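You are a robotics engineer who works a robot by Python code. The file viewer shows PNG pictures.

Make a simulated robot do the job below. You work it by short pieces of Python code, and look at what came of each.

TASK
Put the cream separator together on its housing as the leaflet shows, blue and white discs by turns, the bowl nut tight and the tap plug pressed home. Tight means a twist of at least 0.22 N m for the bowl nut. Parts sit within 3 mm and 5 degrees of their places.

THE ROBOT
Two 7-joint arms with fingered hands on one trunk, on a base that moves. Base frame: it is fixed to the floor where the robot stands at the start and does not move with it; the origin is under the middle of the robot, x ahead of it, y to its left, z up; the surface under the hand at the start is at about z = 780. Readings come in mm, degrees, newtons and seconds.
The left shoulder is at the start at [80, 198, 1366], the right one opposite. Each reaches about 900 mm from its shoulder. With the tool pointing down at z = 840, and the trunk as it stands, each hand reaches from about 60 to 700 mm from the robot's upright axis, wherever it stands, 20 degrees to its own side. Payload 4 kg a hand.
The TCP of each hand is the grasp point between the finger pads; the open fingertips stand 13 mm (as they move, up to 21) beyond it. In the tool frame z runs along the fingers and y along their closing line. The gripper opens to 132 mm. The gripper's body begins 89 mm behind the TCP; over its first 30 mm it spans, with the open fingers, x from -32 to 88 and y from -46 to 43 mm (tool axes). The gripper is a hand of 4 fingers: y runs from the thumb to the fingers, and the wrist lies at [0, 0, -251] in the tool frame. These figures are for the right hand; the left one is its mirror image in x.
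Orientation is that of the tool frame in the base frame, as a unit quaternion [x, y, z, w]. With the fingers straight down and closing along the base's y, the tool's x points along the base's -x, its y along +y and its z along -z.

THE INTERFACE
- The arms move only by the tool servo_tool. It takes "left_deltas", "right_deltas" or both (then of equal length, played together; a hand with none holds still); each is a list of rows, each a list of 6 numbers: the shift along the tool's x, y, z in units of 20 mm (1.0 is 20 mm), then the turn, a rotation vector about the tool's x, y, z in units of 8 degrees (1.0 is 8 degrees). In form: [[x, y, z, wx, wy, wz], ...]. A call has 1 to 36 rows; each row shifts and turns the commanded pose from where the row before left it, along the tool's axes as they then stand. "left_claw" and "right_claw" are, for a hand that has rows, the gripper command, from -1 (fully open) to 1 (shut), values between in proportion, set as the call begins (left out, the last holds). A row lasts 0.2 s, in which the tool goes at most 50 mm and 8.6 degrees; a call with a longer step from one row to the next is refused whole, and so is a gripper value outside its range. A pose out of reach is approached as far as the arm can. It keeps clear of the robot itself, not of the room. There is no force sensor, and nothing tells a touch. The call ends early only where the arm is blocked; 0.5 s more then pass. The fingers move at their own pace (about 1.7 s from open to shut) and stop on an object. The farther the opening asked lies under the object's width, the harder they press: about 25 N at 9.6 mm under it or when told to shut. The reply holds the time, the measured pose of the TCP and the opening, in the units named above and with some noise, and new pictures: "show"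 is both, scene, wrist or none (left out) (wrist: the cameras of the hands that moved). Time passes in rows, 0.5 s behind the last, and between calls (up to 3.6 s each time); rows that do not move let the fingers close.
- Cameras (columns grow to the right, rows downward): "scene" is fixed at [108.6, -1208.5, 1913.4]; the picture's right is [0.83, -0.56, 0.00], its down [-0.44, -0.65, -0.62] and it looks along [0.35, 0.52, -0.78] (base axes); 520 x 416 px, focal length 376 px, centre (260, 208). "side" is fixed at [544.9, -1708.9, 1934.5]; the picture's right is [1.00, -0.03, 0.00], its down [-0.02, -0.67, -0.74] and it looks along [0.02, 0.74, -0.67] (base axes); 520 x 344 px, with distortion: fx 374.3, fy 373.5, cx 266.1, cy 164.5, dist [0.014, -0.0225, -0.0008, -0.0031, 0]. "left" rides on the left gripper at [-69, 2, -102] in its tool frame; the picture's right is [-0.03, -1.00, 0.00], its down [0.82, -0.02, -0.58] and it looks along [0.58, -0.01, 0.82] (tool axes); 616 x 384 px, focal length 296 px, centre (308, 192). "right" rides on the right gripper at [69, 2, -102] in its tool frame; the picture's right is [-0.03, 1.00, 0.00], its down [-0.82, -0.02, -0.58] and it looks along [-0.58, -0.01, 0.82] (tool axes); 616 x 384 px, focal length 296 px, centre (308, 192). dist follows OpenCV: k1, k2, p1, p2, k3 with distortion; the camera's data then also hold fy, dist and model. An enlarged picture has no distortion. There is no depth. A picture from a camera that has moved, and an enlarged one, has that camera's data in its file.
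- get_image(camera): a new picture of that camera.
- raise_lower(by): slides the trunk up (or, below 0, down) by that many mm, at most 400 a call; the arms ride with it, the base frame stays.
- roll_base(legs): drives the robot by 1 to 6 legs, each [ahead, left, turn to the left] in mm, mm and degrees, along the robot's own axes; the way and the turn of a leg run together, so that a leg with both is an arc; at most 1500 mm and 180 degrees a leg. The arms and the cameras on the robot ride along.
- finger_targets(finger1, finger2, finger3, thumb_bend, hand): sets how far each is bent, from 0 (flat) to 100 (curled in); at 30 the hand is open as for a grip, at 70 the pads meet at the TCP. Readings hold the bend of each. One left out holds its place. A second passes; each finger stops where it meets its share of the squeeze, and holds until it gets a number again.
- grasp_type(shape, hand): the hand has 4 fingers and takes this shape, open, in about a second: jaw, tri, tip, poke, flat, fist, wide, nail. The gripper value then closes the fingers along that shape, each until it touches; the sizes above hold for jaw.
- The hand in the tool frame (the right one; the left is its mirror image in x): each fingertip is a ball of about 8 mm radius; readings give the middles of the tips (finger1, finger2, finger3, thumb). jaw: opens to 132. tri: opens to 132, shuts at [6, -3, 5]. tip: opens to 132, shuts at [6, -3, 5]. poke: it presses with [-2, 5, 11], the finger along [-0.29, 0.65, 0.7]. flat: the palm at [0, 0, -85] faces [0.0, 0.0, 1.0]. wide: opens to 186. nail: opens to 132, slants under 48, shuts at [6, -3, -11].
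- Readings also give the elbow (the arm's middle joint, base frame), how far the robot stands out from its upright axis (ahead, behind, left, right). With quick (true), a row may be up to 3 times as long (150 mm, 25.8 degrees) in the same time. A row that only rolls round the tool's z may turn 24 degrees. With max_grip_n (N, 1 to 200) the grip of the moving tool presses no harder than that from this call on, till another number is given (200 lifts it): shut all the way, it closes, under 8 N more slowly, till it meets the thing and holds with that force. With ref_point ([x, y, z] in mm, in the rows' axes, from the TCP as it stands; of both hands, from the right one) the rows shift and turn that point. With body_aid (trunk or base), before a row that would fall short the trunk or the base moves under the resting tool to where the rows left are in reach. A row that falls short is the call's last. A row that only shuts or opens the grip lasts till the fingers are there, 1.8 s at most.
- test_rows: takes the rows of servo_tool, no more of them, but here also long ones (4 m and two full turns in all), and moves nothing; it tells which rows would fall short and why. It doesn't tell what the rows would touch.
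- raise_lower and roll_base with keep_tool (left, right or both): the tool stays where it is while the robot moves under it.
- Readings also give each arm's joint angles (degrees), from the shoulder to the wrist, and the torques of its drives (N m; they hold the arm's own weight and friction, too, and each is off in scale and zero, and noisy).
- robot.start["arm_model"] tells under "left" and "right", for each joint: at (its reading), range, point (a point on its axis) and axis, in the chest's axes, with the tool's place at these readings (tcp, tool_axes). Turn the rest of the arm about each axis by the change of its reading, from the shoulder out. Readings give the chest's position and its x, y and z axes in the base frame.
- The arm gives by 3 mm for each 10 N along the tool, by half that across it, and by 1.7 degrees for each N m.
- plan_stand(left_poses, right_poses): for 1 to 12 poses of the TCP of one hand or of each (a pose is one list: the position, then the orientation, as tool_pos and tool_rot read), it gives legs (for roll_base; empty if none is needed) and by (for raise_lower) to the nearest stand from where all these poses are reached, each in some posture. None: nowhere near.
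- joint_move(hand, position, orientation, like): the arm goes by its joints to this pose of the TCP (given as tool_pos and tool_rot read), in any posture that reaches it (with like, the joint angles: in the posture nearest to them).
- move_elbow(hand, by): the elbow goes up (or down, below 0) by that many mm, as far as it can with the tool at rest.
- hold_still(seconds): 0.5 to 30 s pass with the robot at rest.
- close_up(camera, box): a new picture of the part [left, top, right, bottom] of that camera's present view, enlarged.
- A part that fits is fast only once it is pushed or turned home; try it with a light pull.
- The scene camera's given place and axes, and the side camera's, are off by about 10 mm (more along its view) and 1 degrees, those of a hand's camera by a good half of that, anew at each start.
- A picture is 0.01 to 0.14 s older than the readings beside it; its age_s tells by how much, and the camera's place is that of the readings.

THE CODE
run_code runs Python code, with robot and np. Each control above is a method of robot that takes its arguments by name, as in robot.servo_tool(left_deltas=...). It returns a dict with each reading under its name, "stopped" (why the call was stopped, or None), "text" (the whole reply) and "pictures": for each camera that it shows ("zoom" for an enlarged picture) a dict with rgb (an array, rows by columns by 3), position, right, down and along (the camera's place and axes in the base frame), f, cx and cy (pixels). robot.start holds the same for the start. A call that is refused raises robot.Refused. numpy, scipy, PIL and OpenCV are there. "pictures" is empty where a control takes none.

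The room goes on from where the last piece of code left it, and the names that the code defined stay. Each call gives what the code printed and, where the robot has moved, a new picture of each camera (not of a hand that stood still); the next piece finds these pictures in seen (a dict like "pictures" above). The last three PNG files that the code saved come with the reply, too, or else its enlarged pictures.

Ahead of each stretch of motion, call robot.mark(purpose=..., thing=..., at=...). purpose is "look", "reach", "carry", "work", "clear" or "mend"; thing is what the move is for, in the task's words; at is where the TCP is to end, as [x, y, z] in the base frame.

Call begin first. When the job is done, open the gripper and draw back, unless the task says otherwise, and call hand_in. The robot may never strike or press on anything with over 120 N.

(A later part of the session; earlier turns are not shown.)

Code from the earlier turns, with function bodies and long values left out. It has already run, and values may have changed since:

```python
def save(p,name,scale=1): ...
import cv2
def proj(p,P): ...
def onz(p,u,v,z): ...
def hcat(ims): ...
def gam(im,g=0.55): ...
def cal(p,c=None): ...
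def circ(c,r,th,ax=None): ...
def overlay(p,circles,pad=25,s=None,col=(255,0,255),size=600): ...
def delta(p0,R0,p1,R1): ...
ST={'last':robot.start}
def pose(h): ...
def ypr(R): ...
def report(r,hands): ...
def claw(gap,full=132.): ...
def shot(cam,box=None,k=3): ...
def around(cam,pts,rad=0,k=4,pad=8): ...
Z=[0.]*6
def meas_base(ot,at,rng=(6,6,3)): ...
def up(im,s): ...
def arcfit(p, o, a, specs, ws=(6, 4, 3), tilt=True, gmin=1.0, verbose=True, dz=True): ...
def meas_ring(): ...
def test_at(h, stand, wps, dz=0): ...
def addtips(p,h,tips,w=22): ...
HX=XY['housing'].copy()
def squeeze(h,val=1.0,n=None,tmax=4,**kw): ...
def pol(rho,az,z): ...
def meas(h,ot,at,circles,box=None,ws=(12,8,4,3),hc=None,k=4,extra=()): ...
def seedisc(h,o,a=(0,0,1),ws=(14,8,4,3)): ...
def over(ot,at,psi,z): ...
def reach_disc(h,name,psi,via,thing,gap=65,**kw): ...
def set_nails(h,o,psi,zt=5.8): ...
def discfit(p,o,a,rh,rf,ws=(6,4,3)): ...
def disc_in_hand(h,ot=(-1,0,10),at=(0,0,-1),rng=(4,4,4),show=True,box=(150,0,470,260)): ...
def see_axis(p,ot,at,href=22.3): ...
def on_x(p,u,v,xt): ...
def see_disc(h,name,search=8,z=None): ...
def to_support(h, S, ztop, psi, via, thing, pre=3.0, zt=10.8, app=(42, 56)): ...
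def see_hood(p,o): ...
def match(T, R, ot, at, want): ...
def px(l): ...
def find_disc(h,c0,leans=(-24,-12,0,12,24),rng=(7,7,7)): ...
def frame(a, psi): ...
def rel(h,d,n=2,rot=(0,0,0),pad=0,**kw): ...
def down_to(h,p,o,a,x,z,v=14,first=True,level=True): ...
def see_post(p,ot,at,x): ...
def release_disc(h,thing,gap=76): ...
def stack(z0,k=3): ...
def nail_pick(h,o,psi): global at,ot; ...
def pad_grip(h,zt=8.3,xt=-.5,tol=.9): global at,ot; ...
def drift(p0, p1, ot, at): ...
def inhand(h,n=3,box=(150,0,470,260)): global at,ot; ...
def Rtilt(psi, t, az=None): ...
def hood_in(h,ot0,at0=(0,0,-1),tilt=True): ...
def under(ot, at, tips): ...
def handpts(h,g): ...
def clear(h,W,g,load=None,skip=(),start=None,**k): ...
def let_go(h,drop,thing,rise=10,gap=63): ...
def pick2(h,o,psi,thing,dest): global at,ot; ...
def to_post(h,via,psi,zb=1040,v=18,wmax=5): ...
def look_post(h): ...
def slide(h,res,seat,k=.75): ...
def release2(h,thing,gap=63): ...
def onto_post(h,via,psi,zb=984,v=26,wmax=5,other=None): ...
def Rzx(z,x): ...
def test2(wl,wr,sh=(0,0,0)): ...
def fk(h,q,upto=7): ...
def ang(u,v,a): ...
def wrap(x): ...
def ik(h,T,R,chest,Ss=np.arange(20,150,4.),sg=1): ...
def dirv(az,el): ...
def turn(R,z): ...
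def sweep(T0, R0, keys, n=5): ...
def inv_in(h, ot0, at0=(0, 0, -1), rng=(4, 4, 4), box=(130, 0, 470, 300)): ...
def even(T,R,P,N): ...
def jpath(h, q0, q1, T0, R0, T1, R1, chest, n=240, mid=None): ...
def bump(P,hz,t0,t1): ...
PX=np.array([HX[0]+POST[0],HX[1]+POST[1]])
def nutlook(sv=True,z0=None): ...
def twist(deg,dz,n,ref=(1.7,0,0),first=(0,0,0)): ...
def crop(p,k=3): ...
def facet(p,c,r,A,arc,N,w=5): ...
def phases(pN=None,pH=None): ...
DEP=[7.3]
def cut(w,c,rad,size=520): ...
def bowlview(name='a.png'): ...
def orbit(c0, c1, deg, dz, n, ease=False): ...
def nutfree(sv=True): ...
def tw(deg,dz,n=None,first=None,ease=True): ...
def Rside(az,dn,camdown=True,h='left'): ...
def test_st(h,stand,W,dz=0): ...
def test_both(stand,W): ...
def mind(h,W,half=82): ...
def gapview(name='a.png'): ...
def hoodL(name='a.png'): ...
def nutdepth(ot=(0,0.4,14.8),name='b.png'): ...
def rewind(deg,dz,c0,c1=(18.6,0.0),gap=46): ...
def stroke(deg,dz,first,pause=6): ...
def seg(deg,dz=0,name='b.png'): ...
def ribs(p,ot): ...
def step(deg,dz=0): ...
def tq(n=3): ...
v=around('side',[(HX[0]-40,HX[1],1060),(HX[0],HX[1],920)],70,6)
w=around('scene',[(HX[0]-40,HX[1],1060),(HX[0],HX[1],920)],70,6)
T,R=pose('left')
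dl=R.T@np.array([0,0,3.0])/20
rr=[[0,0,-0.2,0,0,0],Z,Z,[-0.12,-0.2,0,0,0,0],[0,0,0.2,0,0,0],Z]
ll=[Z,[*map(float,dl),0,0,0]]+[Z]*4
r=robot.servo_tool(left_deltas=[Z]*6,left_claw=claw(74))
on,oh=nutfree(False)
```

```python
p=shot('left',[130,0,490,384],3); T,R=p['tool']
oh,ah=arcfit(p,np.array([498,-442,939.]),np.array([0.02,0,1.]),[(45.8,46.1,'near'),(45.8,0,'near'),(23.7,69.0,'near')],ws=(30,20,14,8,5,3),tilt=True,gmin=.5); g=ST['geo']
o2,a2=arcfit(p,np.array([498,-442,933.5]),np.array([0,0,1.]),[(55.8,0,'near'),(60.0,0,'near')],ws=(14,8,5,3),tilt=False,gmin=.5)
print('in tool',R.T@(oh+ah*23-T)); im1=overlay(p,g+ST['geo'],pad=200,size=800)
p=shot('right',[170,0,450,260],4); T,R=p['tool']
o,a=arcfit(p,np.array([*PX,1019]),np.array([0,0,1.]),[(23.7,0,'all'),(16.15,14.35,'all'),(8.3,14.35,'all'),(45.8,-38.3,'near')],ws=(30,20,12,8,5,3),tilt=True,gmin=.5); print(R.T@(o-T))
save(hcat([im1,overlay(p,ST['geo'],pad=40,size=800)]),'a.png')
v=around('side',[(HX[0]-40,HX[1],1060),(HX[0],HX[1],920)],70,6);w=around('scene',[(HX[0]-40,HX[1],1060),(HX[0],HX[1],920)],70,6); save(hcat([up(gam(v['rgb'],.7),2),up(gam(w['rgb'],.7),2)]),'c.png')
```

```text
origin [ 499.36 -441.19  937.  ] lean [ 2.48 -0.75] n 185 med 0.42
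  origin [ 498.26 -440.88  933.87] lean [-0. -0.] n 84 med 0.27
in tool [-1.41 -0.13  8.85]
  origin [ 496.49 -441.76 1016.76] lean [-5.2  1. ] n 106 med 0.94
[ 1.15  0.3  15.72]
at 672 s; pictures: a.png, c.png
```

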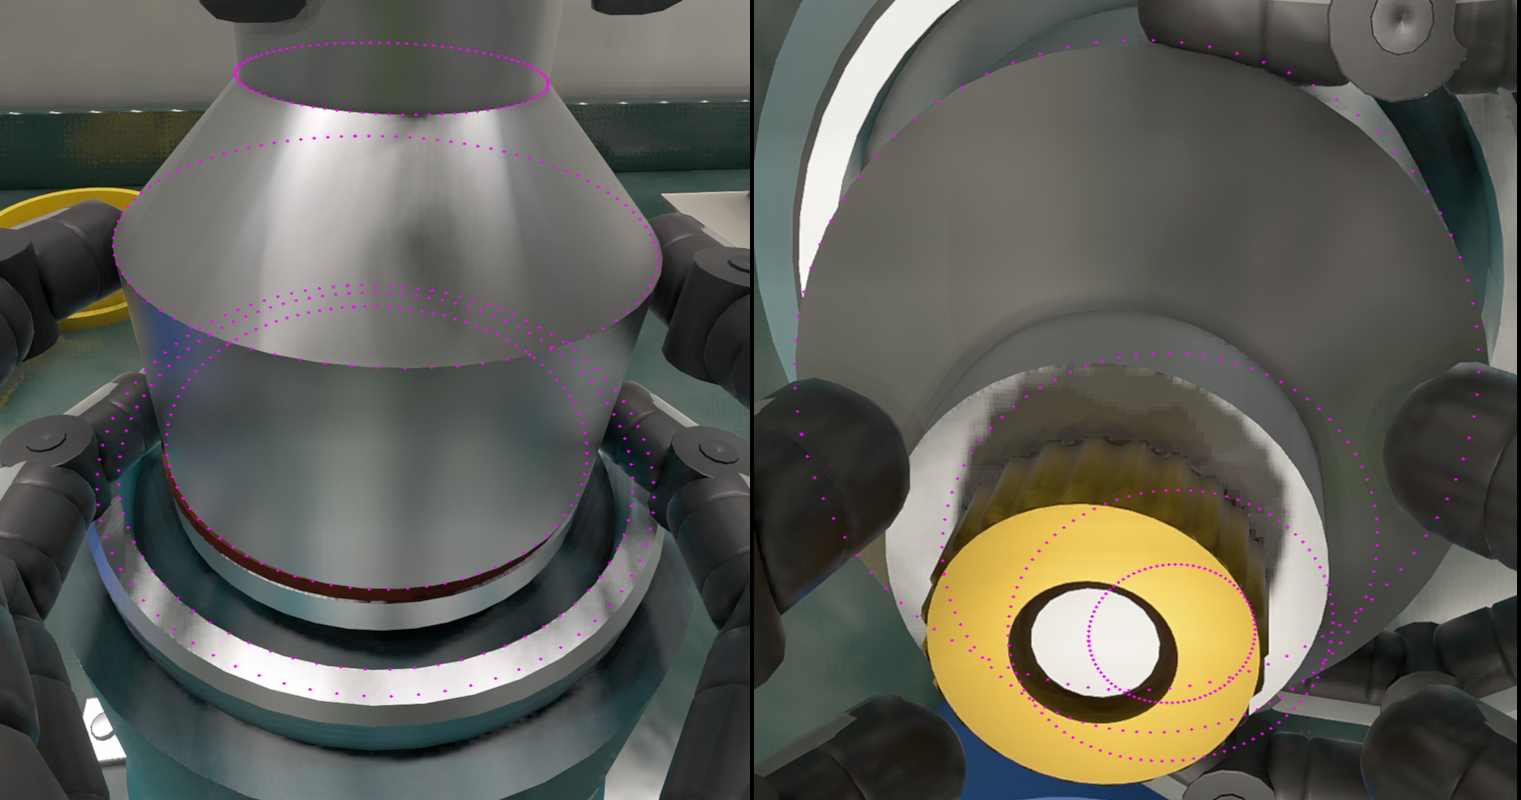

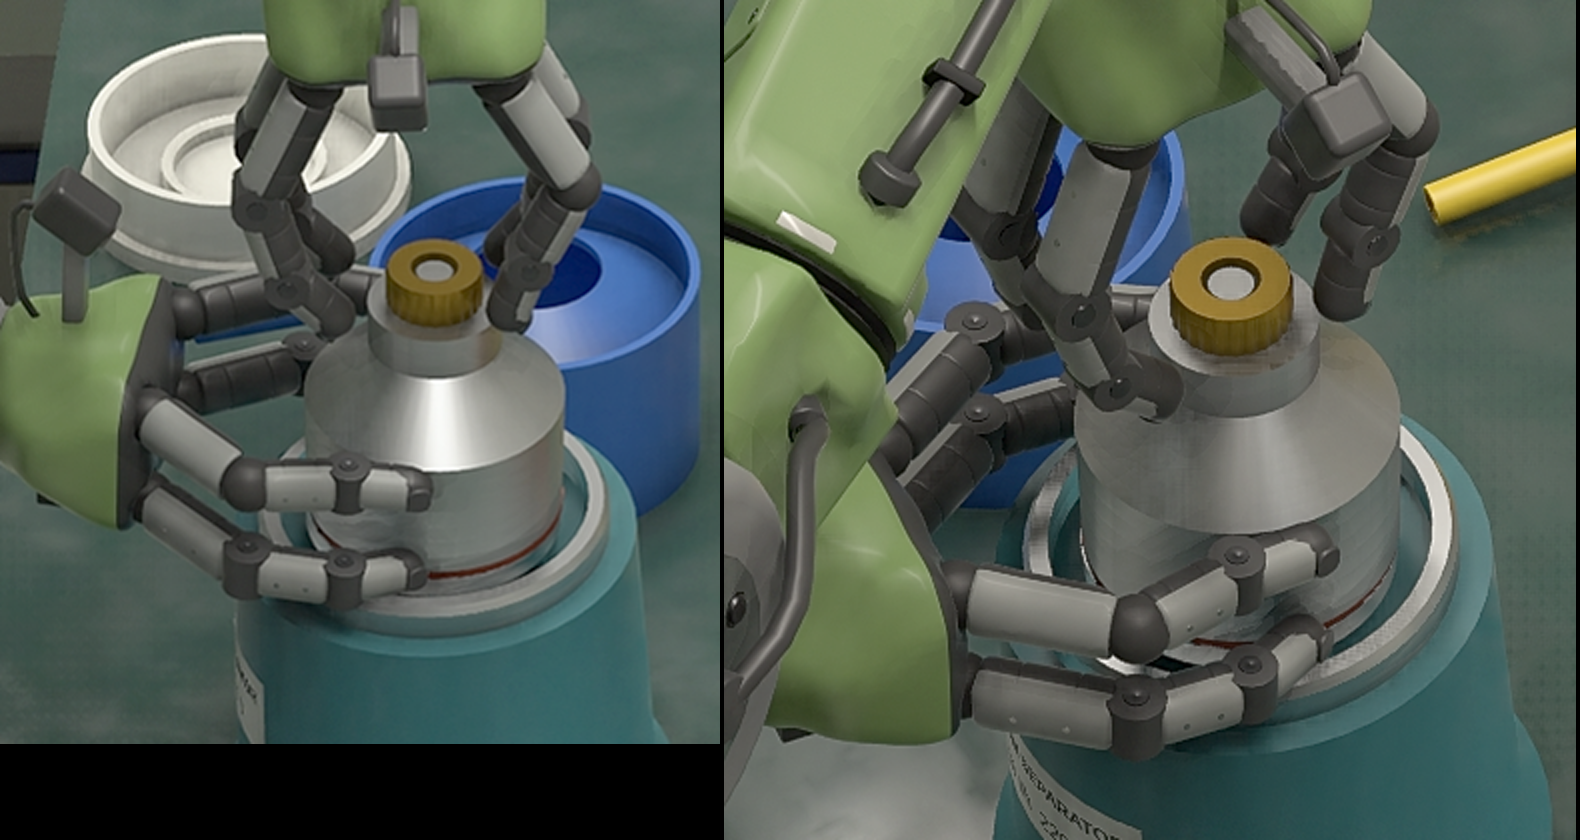

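```python
r=rel('left',(0.8,0,-5.0),n=3,pad=1); report(r,['left','right']); print(r['left_joint torques'],r['left_fingertips'])
def bowlpose(name='a.png'):
    p=shot('left',[130,0,490,384],3); T,R=p['tool']
    oh,ah=arcfit(p,np.array([498.5,-441.5,936.]),np.array([0.01,0,1.]),[(45.8,46.1,'near'),(45.8,0,'near'),(23.7,69.0,'near')],ws=(40,30,20,14,8,5,3),tilt=True,gmin=.5,verbose=False); g=ST['geo']
    o2,a2=arcfit(p,np.array([498.2,-441,933.8]),np.array([0,0,1.]),[(55.8,0,'near'),(60.0,0,'near')],ws=(14,8,5,3),tilt=False,gmin=.5,verbose=False)
    print('  hood bottom - rim',oh-o2,'lean',np.degrees(ah[:2]),'wall mid in left tool',R.T@(oh+ah*23-T)); im1=overlay(p,g+ST['geo'],pad=200,size=700)
    p=shot('right',[200,60,420,270],4); T,R=p['tool']
    im=p['rgb'].astype(int); m=((im[...,0]-im[...,2])>70)&(im[...,0]>120)
    ys,xs=np.nonzero(m); c=onz(cal(p),xs.mean(),ys.mean(),1032.) if len(xs)>3000 else np.array([*PX,1032])
    o,a=arcfit(p,np.array([c[0],c[1],1017.7]),np.array([0,0,1.]),[(16.15,14.35,'all'),(8.3,14.35,'all')],ws=(30,20,12,8,5,3),tilt=False,gmin=.5,verbose=False); print('  nut in right tool',R.T@(o-T))
    save(hcat([im1,overlay(p,ST['geo'],pad=160,size=700)]),name); return R.T@(o-T)
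on=bowlpose()
```

```text
left t 673.3 pos [ 490.74 -441.16  959.02] yaw/tx/ty [-6.83, 79.92, -7.97] read [490.6, -441.2, 958.2] gap 83.9 q [-48, -32, 12, 93, 66, 49, 7] cz 1423.7
right t 673.3 pos [ 499.59 -440.84 1032.09] yaw/tx/ty [91.03, -0.04, 0.07] read [497.3, -440.5, 1032.9] gap 44.1 q [-33, -11, 76, 44, 127, 139, -22] cz 1423.7
[0.26, 2.41, 6.2, 14.84, -2.08, 0.26, 0.17] [[-18.5, 52.5, 4.4], [19.2, 52.5, 5.2], [17.8, -52.2, 4.2], [-18.5, -51.9, 4.8]]
  hood bottom - rim [ 1.26 -0.34  2.2 ] lean [ 2.14 -1.2 ] wall mid in left tool [-0.95  0.62  9.82]
  nut in right tool [ 2.   -3.31 11.73]
at 673 s; pictures: scene, side, a.png
```

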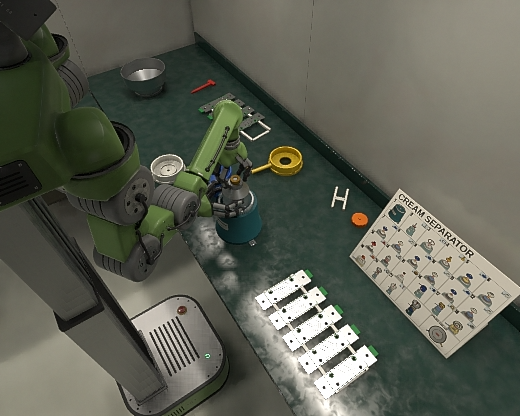

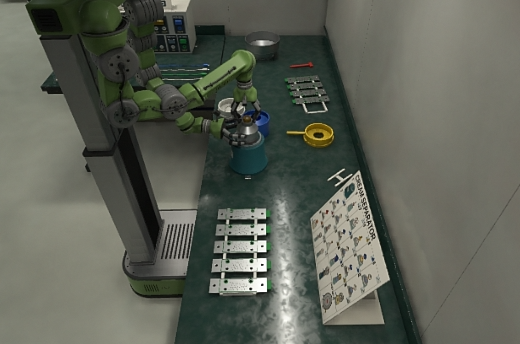

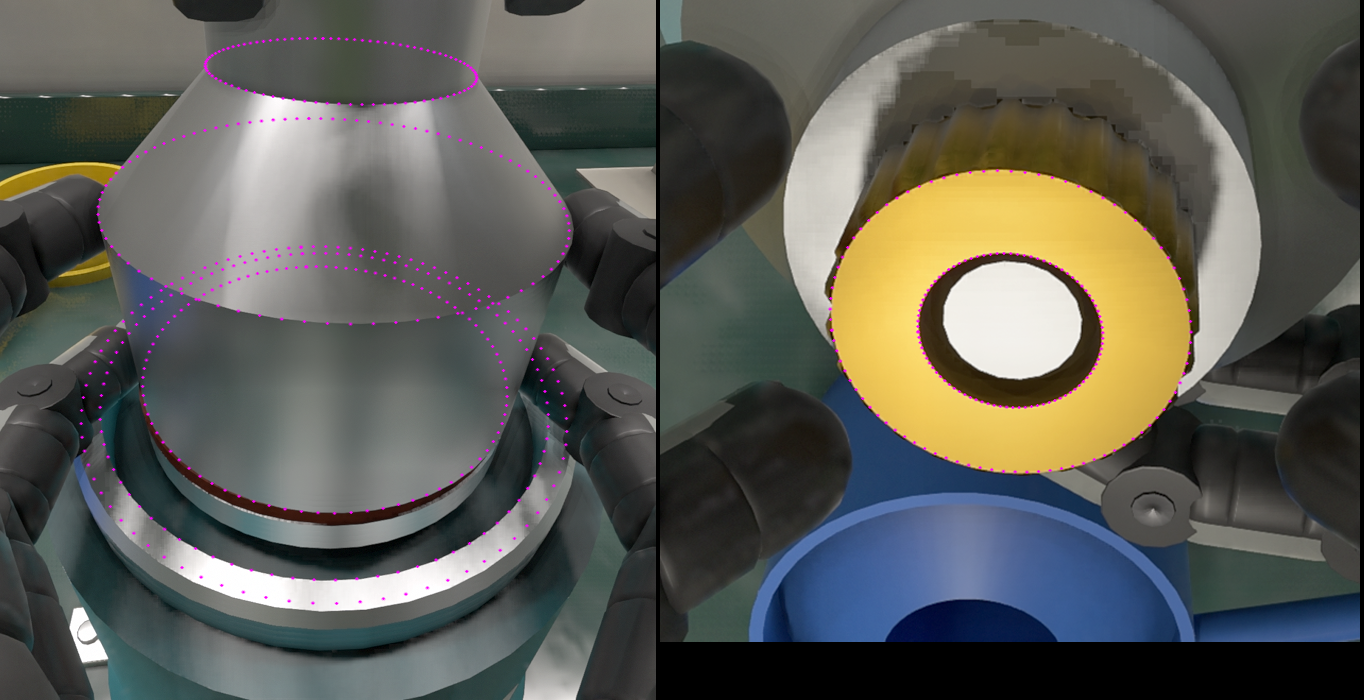

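```python
robot.mark(purpose='work',thing='bowl nut',at=[503,-442,1035])
T,R=pose('right'); a=np.array([np.radians(2.8),np.radians(-1.3),1]); a/=np.linalg.norm(a)
nb=T+R@np.array([1.5,-3.0,12.3]); R2=Rzx(-a,R[:,0]); T2=nb-R2@np.array([0.6,0.2,14.6])
d=delta(T,R,T2,R2); print(np.round(d,2))
rows=[[float(x) for x in d/2]]*2
r=robot.servo_tool(right_deltas=rows+[Z],max_grip_n=25); report(r,['left','right']); print(r['left_joint torques'],r['right_joint torques'])
def nutR(name='a.png',guess=None):
    p=shot('right',[200,60,420,270],4); T,R=p['tool']
    im=p['rgb'].astype(int); m=((im[...,0]-im[...,2])>70)&(im[...,0]>120); m[:, :150]=0; m[:,-150:]=0; m[:300]=0
    ys,xs=np.nonzero(m); c=onz(cal(p),xs.mean(),ys.mean(),T[2]-0.3) if guess is None else T+R@np.array([guess[0],guess[1],0.3])
    o,a=arcfit(p,c+R[:,2]*14.35,-R[:,2],[(16.15,14.35,'all'),(8.3,14.35,'all')],ws=(30,20,12,8,5,3),tilt=False,gmin=.5,verbose=False); print('  nut in right tool',R.T@(o-T),ST['n'],round(ST['med'],2))
    save(overlay(p,ST['geo'],pad=200,size=800),name); return R.T@(o-T)
on=nutR()
```

```text
[ 0.06 -0.19 -0.11 -0.34 -0.16  0.  ]
Traceback (most recent call last):
  File "code243", line 6, in <module>
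    rows=[[float(x) for x in d/2]]*2
                             ~^~
TypeError: unsupported operand type(s) for /: 'list' and 'int'
at 673 s; pictures: none, as the robot has not moved
```

```python
rows=[[float(x)/2 for x in d]]*2
r=robot.servo_tool(right_deltas=rows+[Z],max_grip_n=25); report(r,['left','right']); print(r['left_joint torques'],r['right_joint torques'])
def nutR(name='a.png',guess=None):
    p=shot('right',[200,60,420,270],4); T,R=p['tool']
    im=p['rgb'].astype(int); m=((im[...,0]-im[...,2])>70)&(im[...,0]>120); m[:, :150]=0; m[:,-150:]=0; m[:300]=0
    ys,xs=np.nonzero(m); c=onz(cal(p),xs.mean(),ys.mean(),T[2]-0.3) if guess is None else T+R@np.array([guess[0],guess[1],0.3])
    o,a=arcfit(p,c+R[:,2]*14.35,-R[:,2],[(16.15,14.35,'all'),(8.3,14.35,'all')],ws=(30,20,12,8,5,3),tilt=False,gmin=.5,verbose=False); print('  nut in right tool',R.T@(o-T),ST['n'],round(ST['med'],2))
    save(overlay(p,ST['geo'],pad=200,size=800),name); return R.T@(o-T)
on=nutR()
```

```text
left t 674.1 pos [ 490.66 -441.12  959.24] yaw/tx/ty [-7.04, 79.93, -7.97] read [490.1, -441.4, 957.1] gap 84.4 q [-49, -32, 12, 93, 66, 49, 7] cz 1423.8
right t 674.1 pos [ 501.46 -442.2  1035.41] yaw/tx/ty [90.89, -3.02, 1.23] read [501.3, -442.0, 1036.4] gap 44.1 q [-31, -8, 76, 40, 128, 142, -25] cz 1423.8
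[0.26, 3.19, 7.02, 14.37, -2.0, 0.04, 0.15] [-0.37, 11.99, 13.7, 7.42, 0.18, 0.21, 0.07]
  nut in right tool [ 0.27 -0.15 15.27] 178 0.47
at 674 s; pictures: scene, right, side, a.png
```

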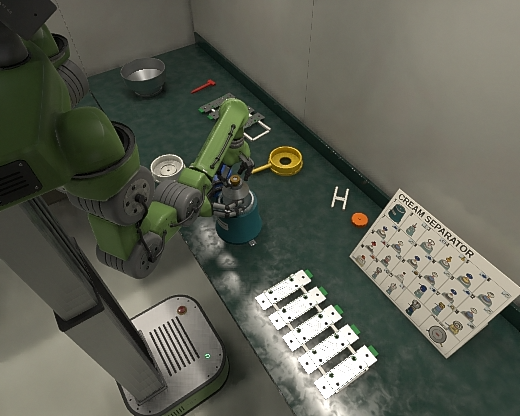

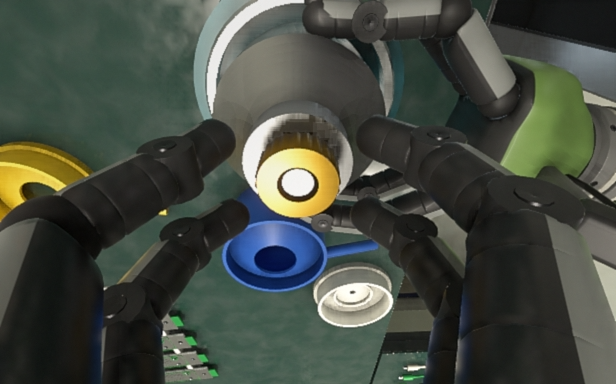

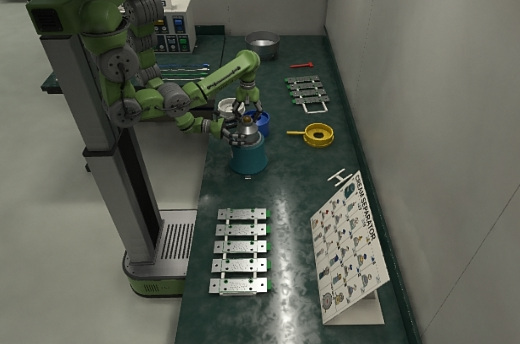

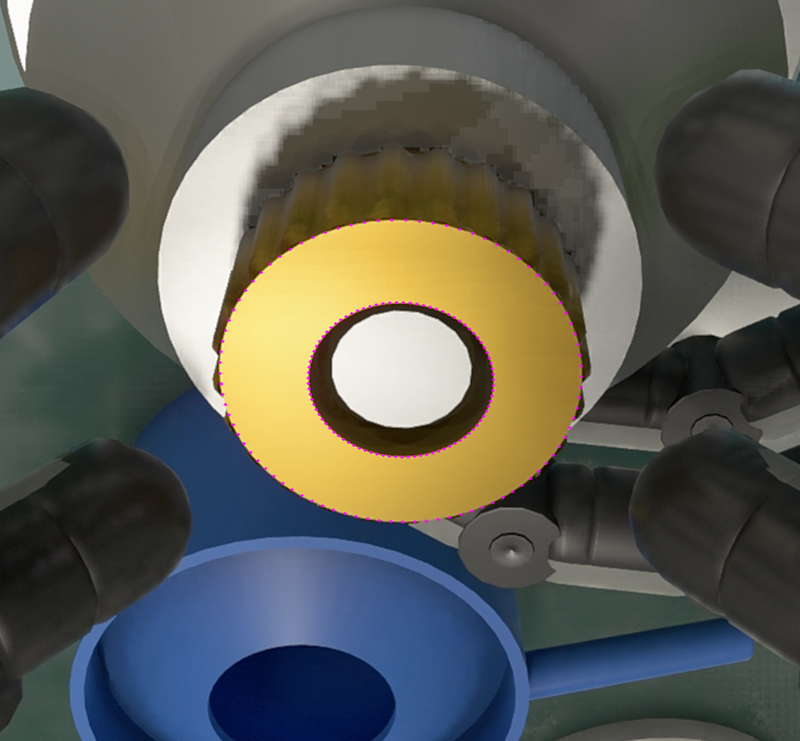

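```python
r=robot.servo_tool(right_deltas=[[-0.015,-0.015,0.05,0,0,0]]+[Z]*6,right_claw=claw(4)); report(r,['left','right']); print(r['right_fingertips'],r['left_joint torques'],r['right_joint torques'])
on=nutR(guess=(0.5,0)); dep,pN=nutdepth(on); PICS=[gam(pN['rgb'],.6)]
```

```text
left t 676.0 pos [ 490.51 -441.15  958.9 ] yaw/tx/ty [-7.05, 79.94, -7.99] read [489.9, -441.5, 956.8] gap 84.4 q [-49, -32, 12, 92, 66, 49, 7] cz 1423.7
right t 676.0 pos [ 501.46 -440.88 1034.77] yaw/tx/ty [90.89, -2.96, 1.13] read [502.6, -440.1, 1035.5] gap 9.0 q [-31, -8, 76, 40, 128, 142, -24] cz 1423.7
[[18.5, 17.4, 6.3], [-19.0, 15.2, 6.3], [-17.7, -13.7, 6.3], [18.6, -14.9, 6.7]] [0.22, 2.7, 7.37, 15.5, -2.1, 0.09, 0.13] [-0.85, 11.07, 12.47, 6.87, 0.3, 0.26, 0.14]
  nut in right tool [ 1.    0.69 16.51] 185 0.44
  post top lies 1.8 under nut top -> nut over neck -0.45 score 143.5 nut in tool [ 1.11  0.47 16.51] post phase [0.03, 20.0, 2.7]
at 676 s; pictures: scene, right, side, a.png, b.png
```

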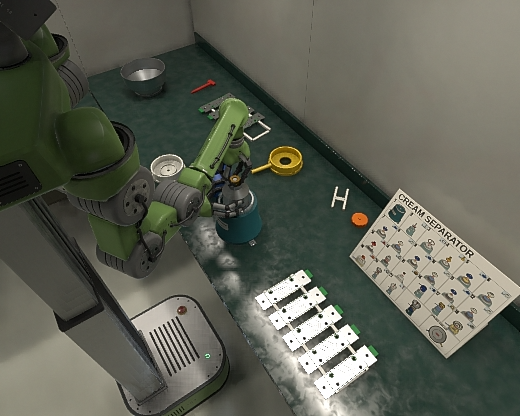

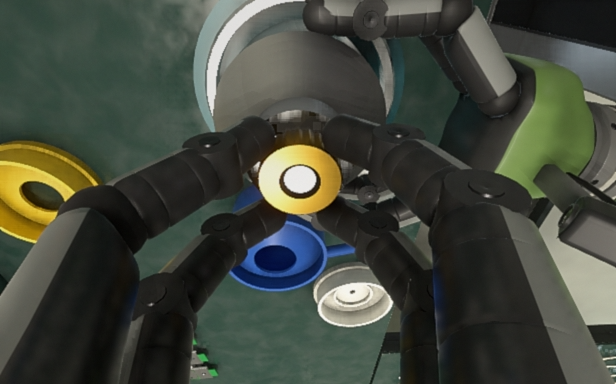

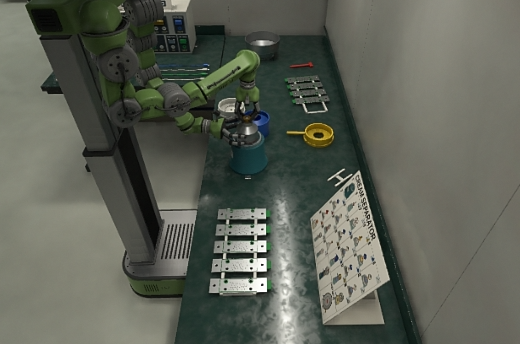

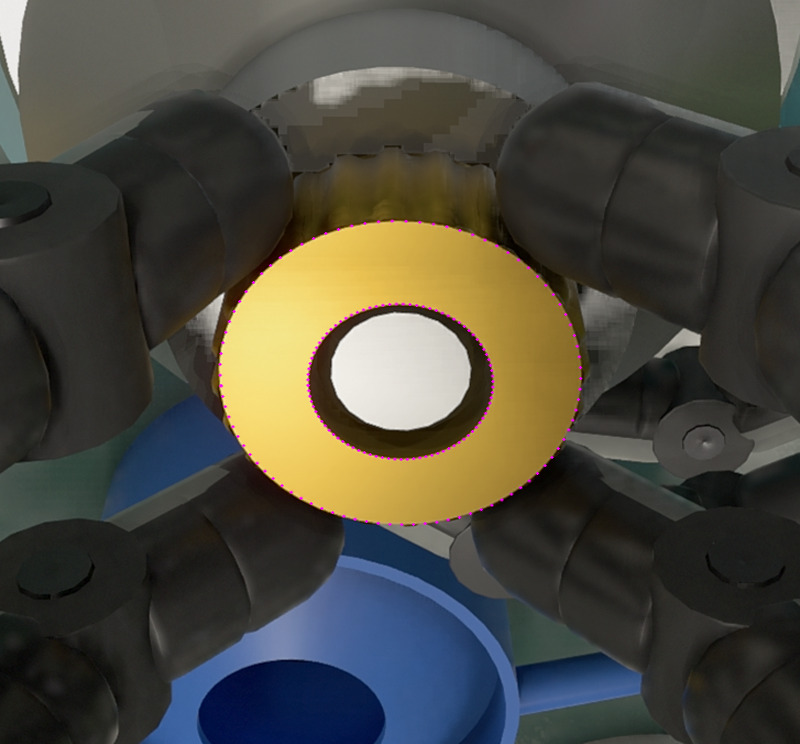

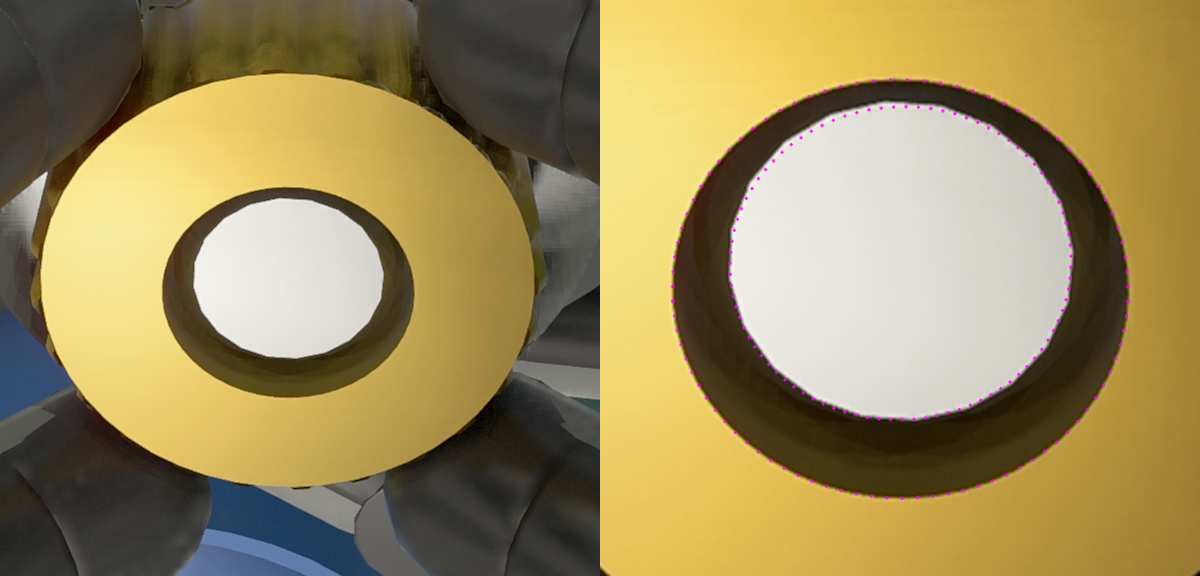

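```python
def tstep(deg,n=2,**kw):
    r=robot.servo_tool(right_deltas=[[0,0,0,0,0,deg/8/n]]*n,ref_point=[0.7,0.3,0.0],**kw); T,R=pose('right')
    print('yaw %.1f'%ypr(R)[0],r['right_tool_pos'],'R tq',r['right_joint torques'],'\n  L',r['left_tool_pos'],r['left_joint torques'],'\n  tips',r['right_fingertips'],r['left_fingertips'][0],r['stopped'])
    on=nutR(guess=(0.5,0)); dep,p=nutdepth(on); PICS.append(gam(p['rgb'],.6)); save(np.hstack(PICS[-3:]),'b.png'); return r
r=tstep(12)
```

```text
yaw 79.1 [502.9, -440.1, 1034.0] R tq [-1.23, 11.85, 13.94, 7.72, 0.42, 0.38, 0.28] 
  L [490.1, -441.4, 957.1] [-1.57, 3.9, 7.0, 14.8, -2.22, 0.2, 0.17] 
  tips [[18.5, 15.8, 5.7], [-17.7, 13.7, 6.3], [-18.3, -11.7, 4.7], [18.8, -13.7, 5.6]] [-18.5, 52.5, 4.4] None
  nut in right tool [ 1.04  0.73 15.64] 185 0.47
  post top lies 1.85 under nut top -> nut over neck -0.4 score 150.4 nut in tool [ 1.24  0.58 15.59] post phase [0.03, 20.0, 2.0]
at 677 s; pictures: scene, right, side, a.png, b.png
```

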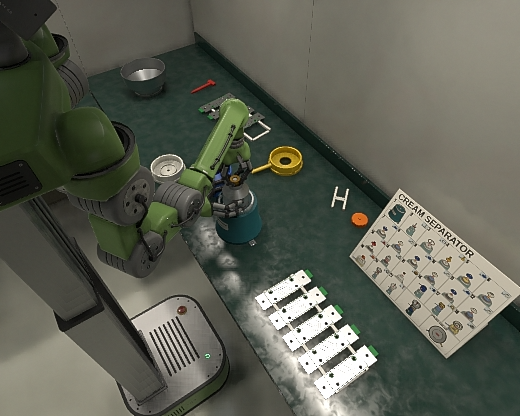

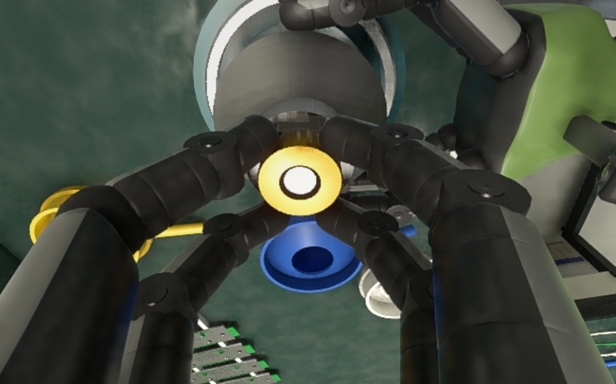

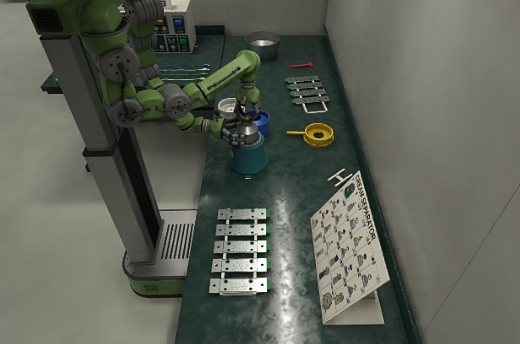

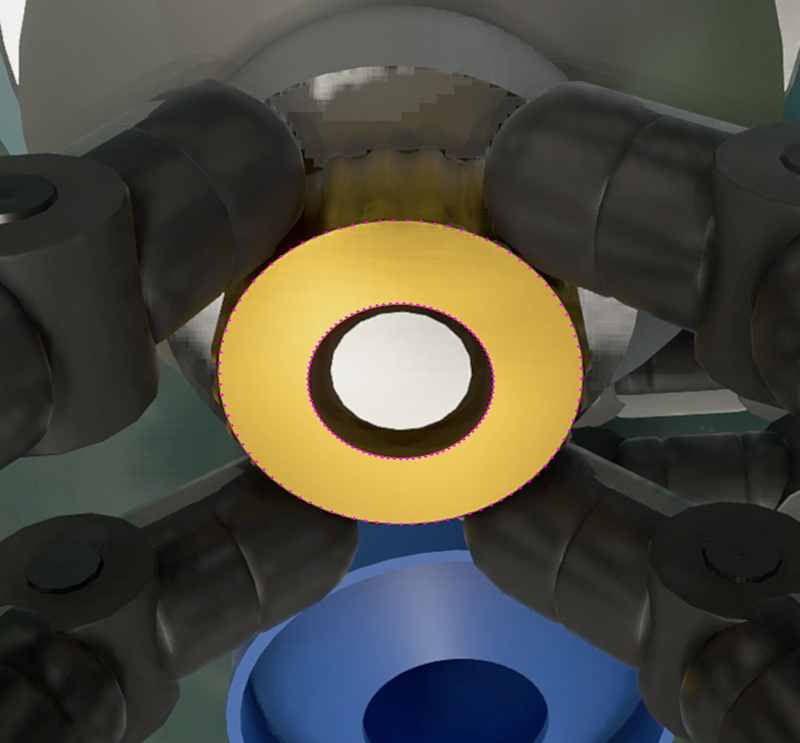

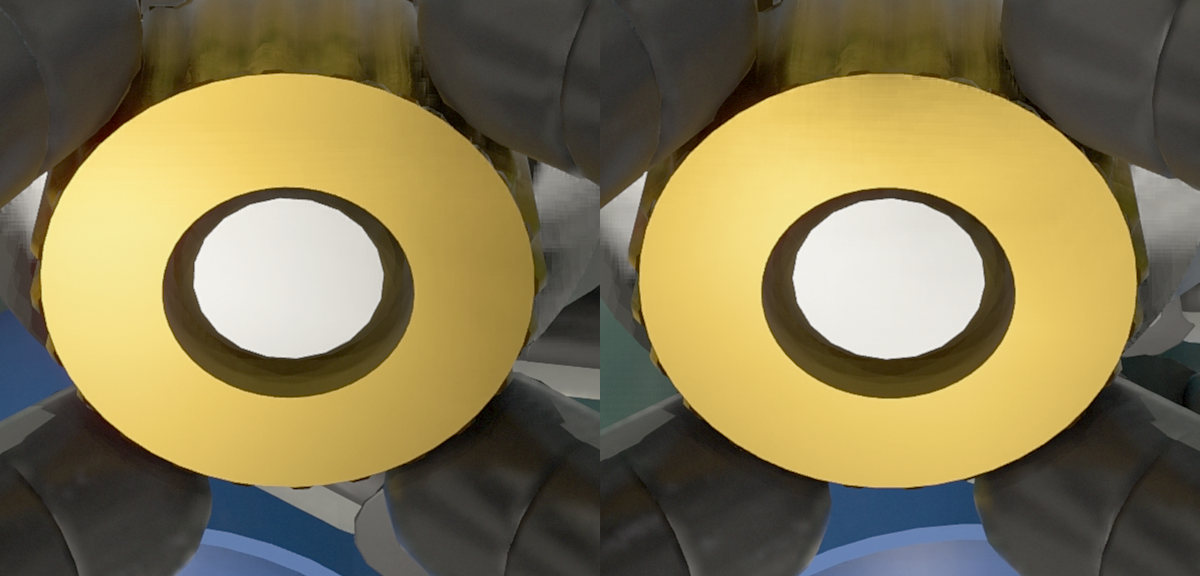

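```python
r=tstep(14)
```

```text
yaw 65.2 [502.0, -441.2, 1034.9] R tq [0.46, 12.07, 12.87, 7.45, -0.05, 0.36, 0.33] 
  L [490.0, -441.5, 957.3] [-0.81, 3.4, 6.78, 14.0, -1.93, 0.53, 0.17] 
  tips [[18.5, 15.8, 5.7], [-17.7, 13.7, 6.3], [-18.4, -11.0, 5.5], [20.2, -13.8, 5.9]] [-18.5, 52.5, 4.4] None
  nut in right tool [ 1.33  0.83 15.38] 184 0.46
  post top lies 1.9 under nut top -> nut over neck -0.35 score 137.6 nut in tool [ 1.17  0.59 15.65] post phase [0.029, 20.0, 1.3]
at 678 s; pictures: scene, right, side, a.png, b.png
```

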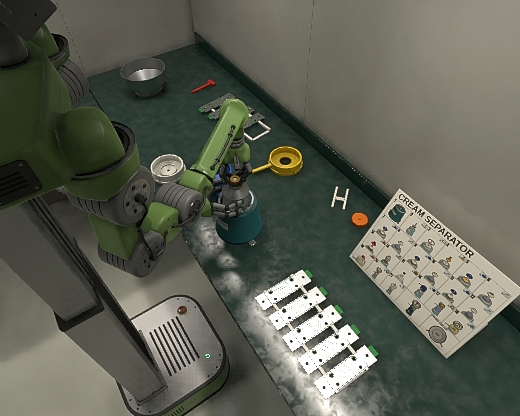

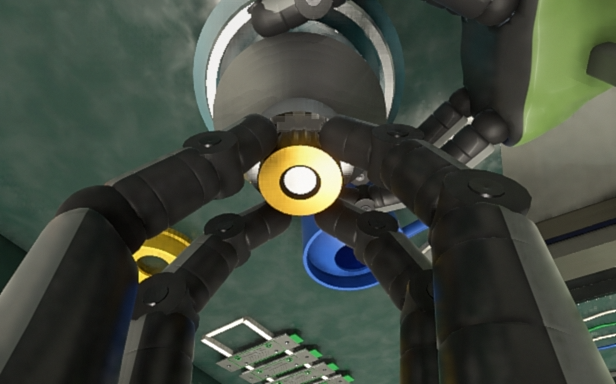

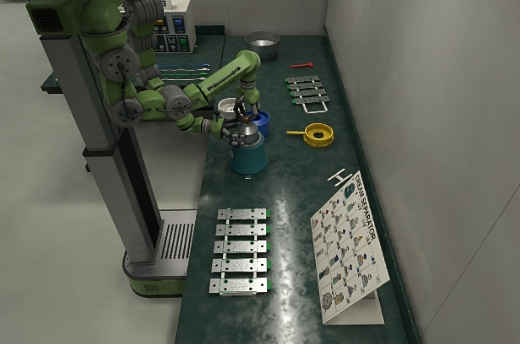

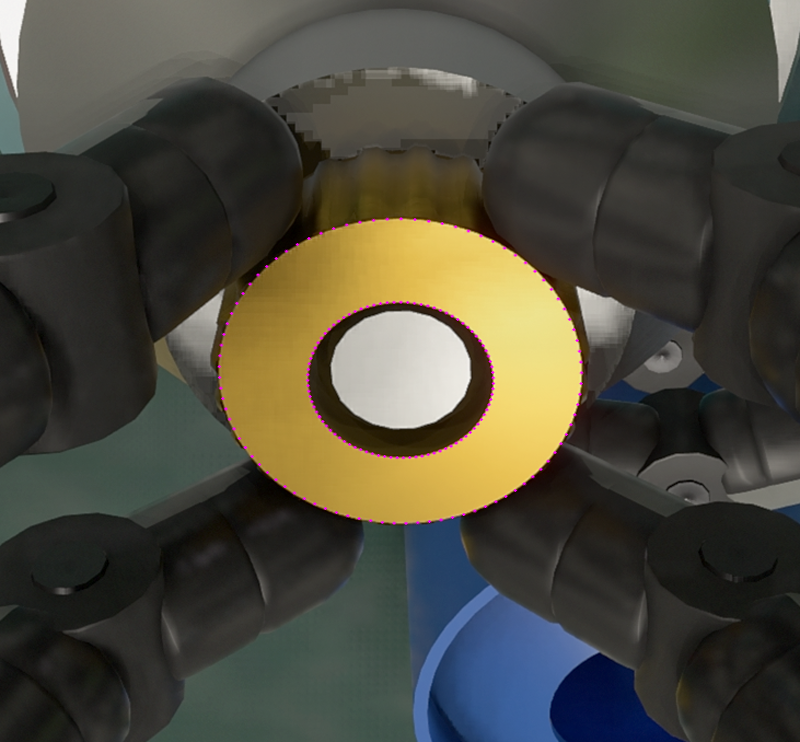

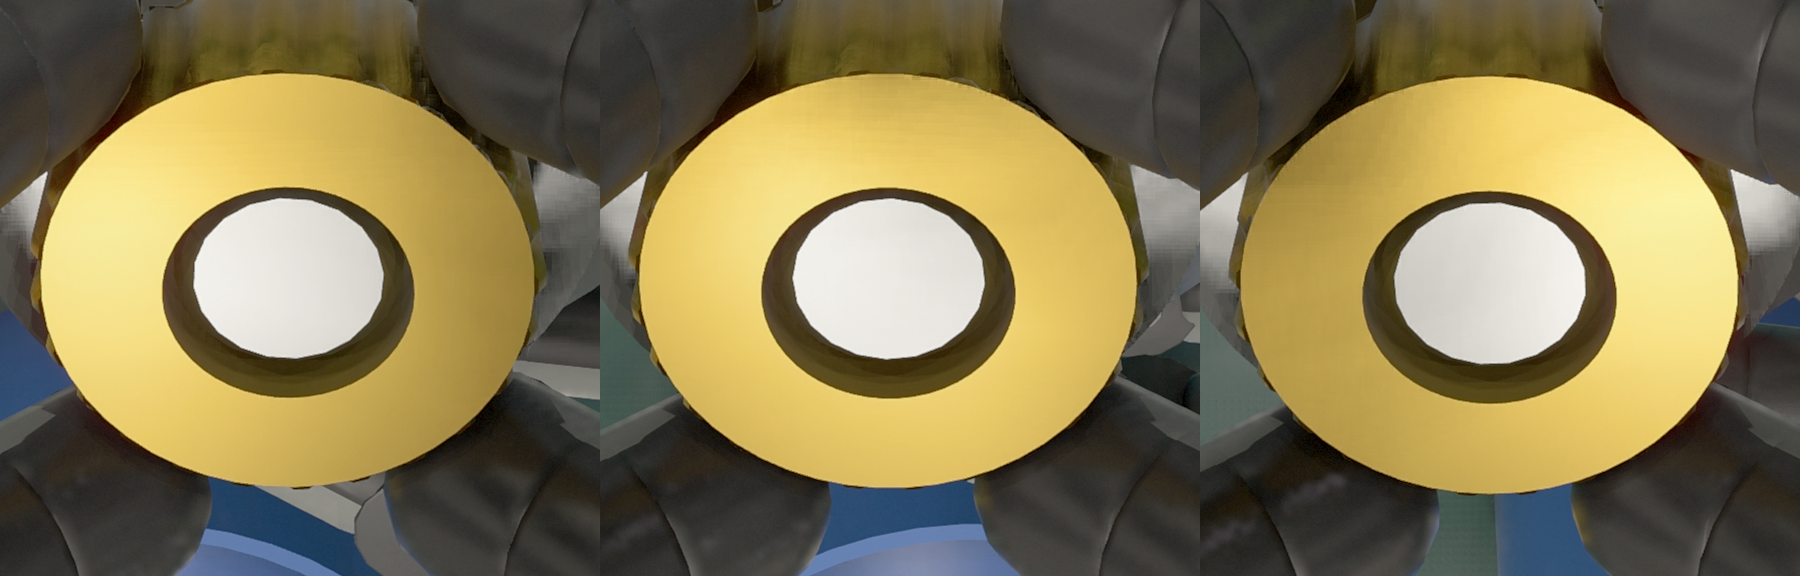

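```python
r=tstep(22,3)
```

```text
yaw 43.1 [503.2, -441.2, 1035.5] R tq [-1.06, 12.38, 12.72, 6.96, 0.2, 0.24, 0.22] 
  L [487.5, -441.5, 958.6] [0.17, 2.27, 6.83, 14.23, -2.04, 0.68, 0.14] 
  tips [[17.9, 15.2, 5.4], [-17.4, 11.1, 4.8], [-18.1, -11.4, 4.0], [22.0, -12.2, 4.8]] [-17.3, 53.9, 5.1] None
  nut in right tool [ 1.67  0.96 15.8 ] 156 0.44
  post top lies 2.0 under nut top -> nut over neck -0.25 score 120.3 nut in tool [ 1.59  0.73 15.81] post phase [0.029, 20.0, 1.2]
at 679 s; pictures: scene, right, side, a.png, b.png
```

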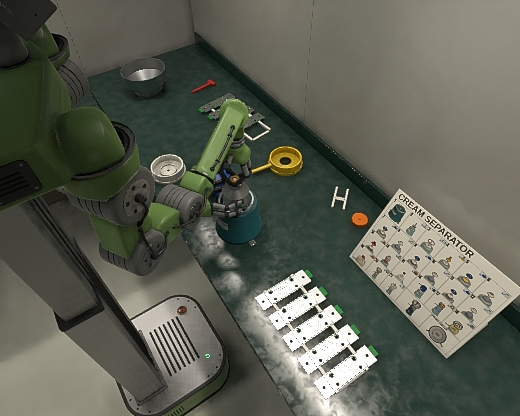

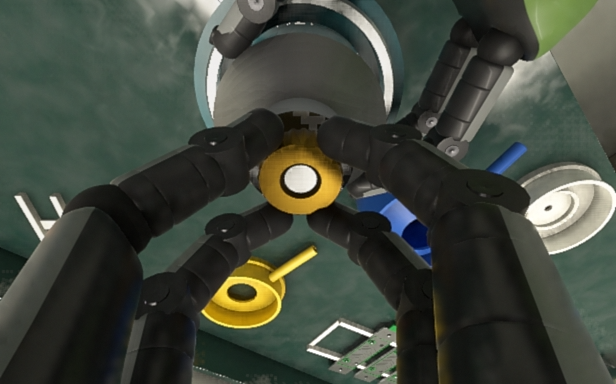

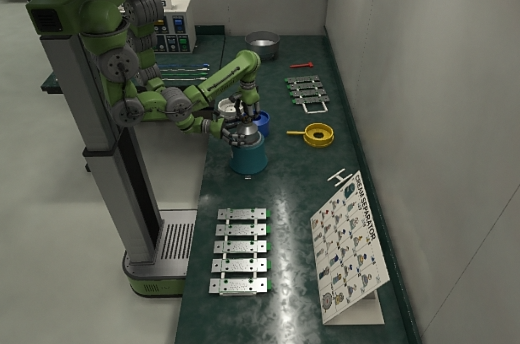

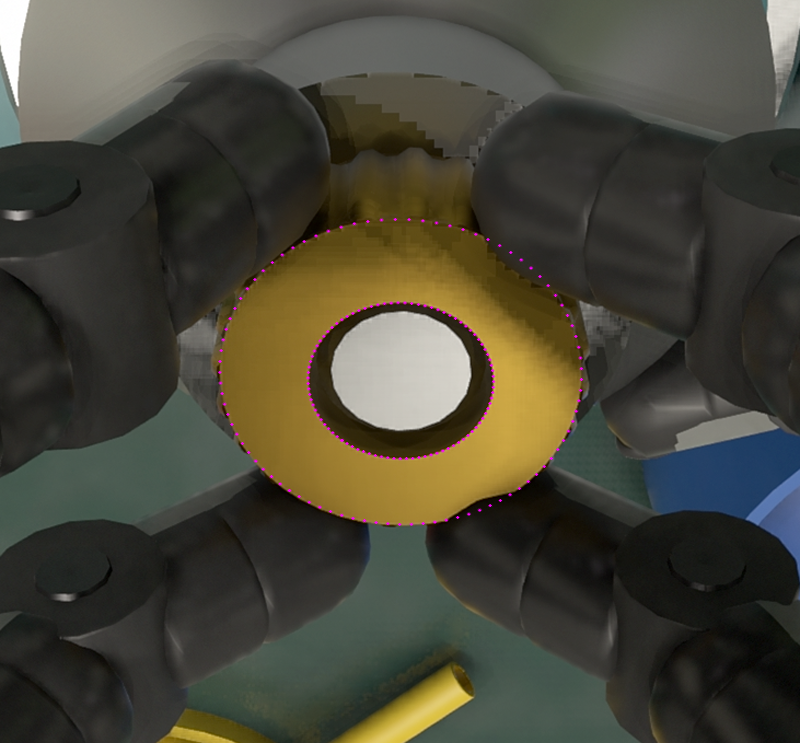

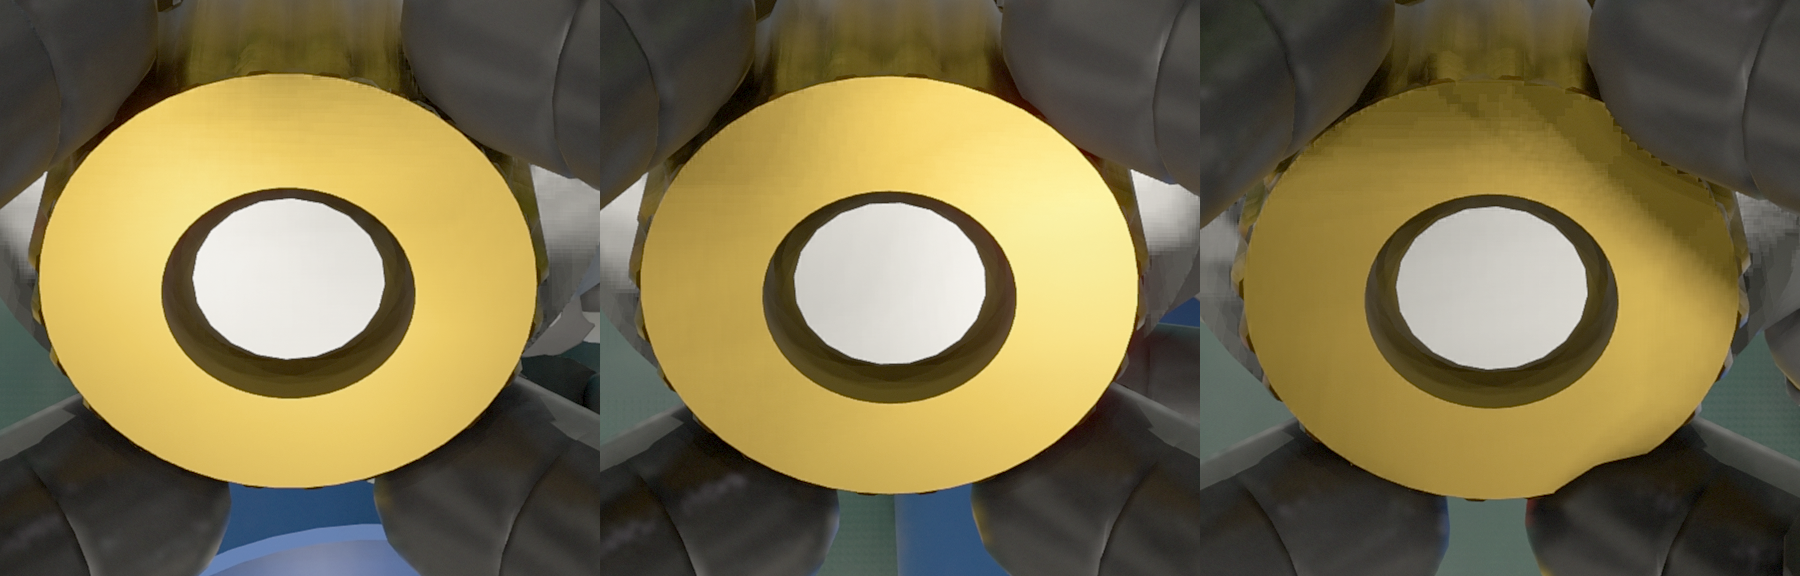

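```python
def unroll(img):
    im=img.astype(np.float32); b=cv2.GaussianBlur(im[...,0]-im[...,2],(0,0),1)
    # hole rim as reference ellipse
    c=np.array([289,293.]); pts=[]
    g=cv2.GaussianBlur(im[...,0],(0,0),1)
    for t in np.linspace(0,2*np.pi,180,endpoint=False):
        s=np.linspace(.85,1.15,121); u=c[0]+126*s*np.cos(t); v=c[1]+105*s*np.sin(t)
        x=cv2.remap(g,u[None].astype(np.float32),v[None].astype(np.float32),cv2.INTER_LINEAR)[0]; k=np.argmax(np.gradient(x)); pts.append((u[k],v[k]))
    e=cv2.fitEllipse(np.array(pts,np.float32)); return e
p=shot('right',[250,130,350,226],6); q=cal(p); T,R=p['tool']
on=nutR(guess=(0.5,0)); 
def strip(img,q,T,R,on,e0,e):
    th=np.radians(np.arange(-180,180,.25)); rr=np.arange(15.2,18.2,.03)
    out=[]
    for r_ in rr:
        P=T+(np.stack([on[0]+r_*np.cos(th),on[1]+r_*np.sin(th),0*th+on[2]-14.35],1))@R.T; uv=proj(q,P)+np.array(e[0])-np.array(e0)
        out.append(cv2.remap(img,(uv[:,0]-.5)[None].astype(np.float32),(uv[:,1]-.5)[None].astype(np.float32),cv2.INTER_CUBIC)[0])
    return np.array(out)
e0=proj(q,circ(T+R@(on-[0,0,14.35]),8.3,np.linspace(0,2*np.pi,90),R)); e0=cv2.fitEllipse((e0-.5).astype(np.float32))[0]
S=[]
for im in PICS:
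    e=unroll(im); s=strip(im,q,T,R,on,e0,e); s=np.roll(s,720//2,1).copy()
    for k in range(0,1440,60): s[:6,k]=(255,0,255)
    S.append(gam(s,.8))
save(np.vstack(S),'a.png',scale=1.25)
```

```text
nut in right tool [ 1.67  0.96 15.81] 155 0.42
at 679 s; pictures: a.png
```

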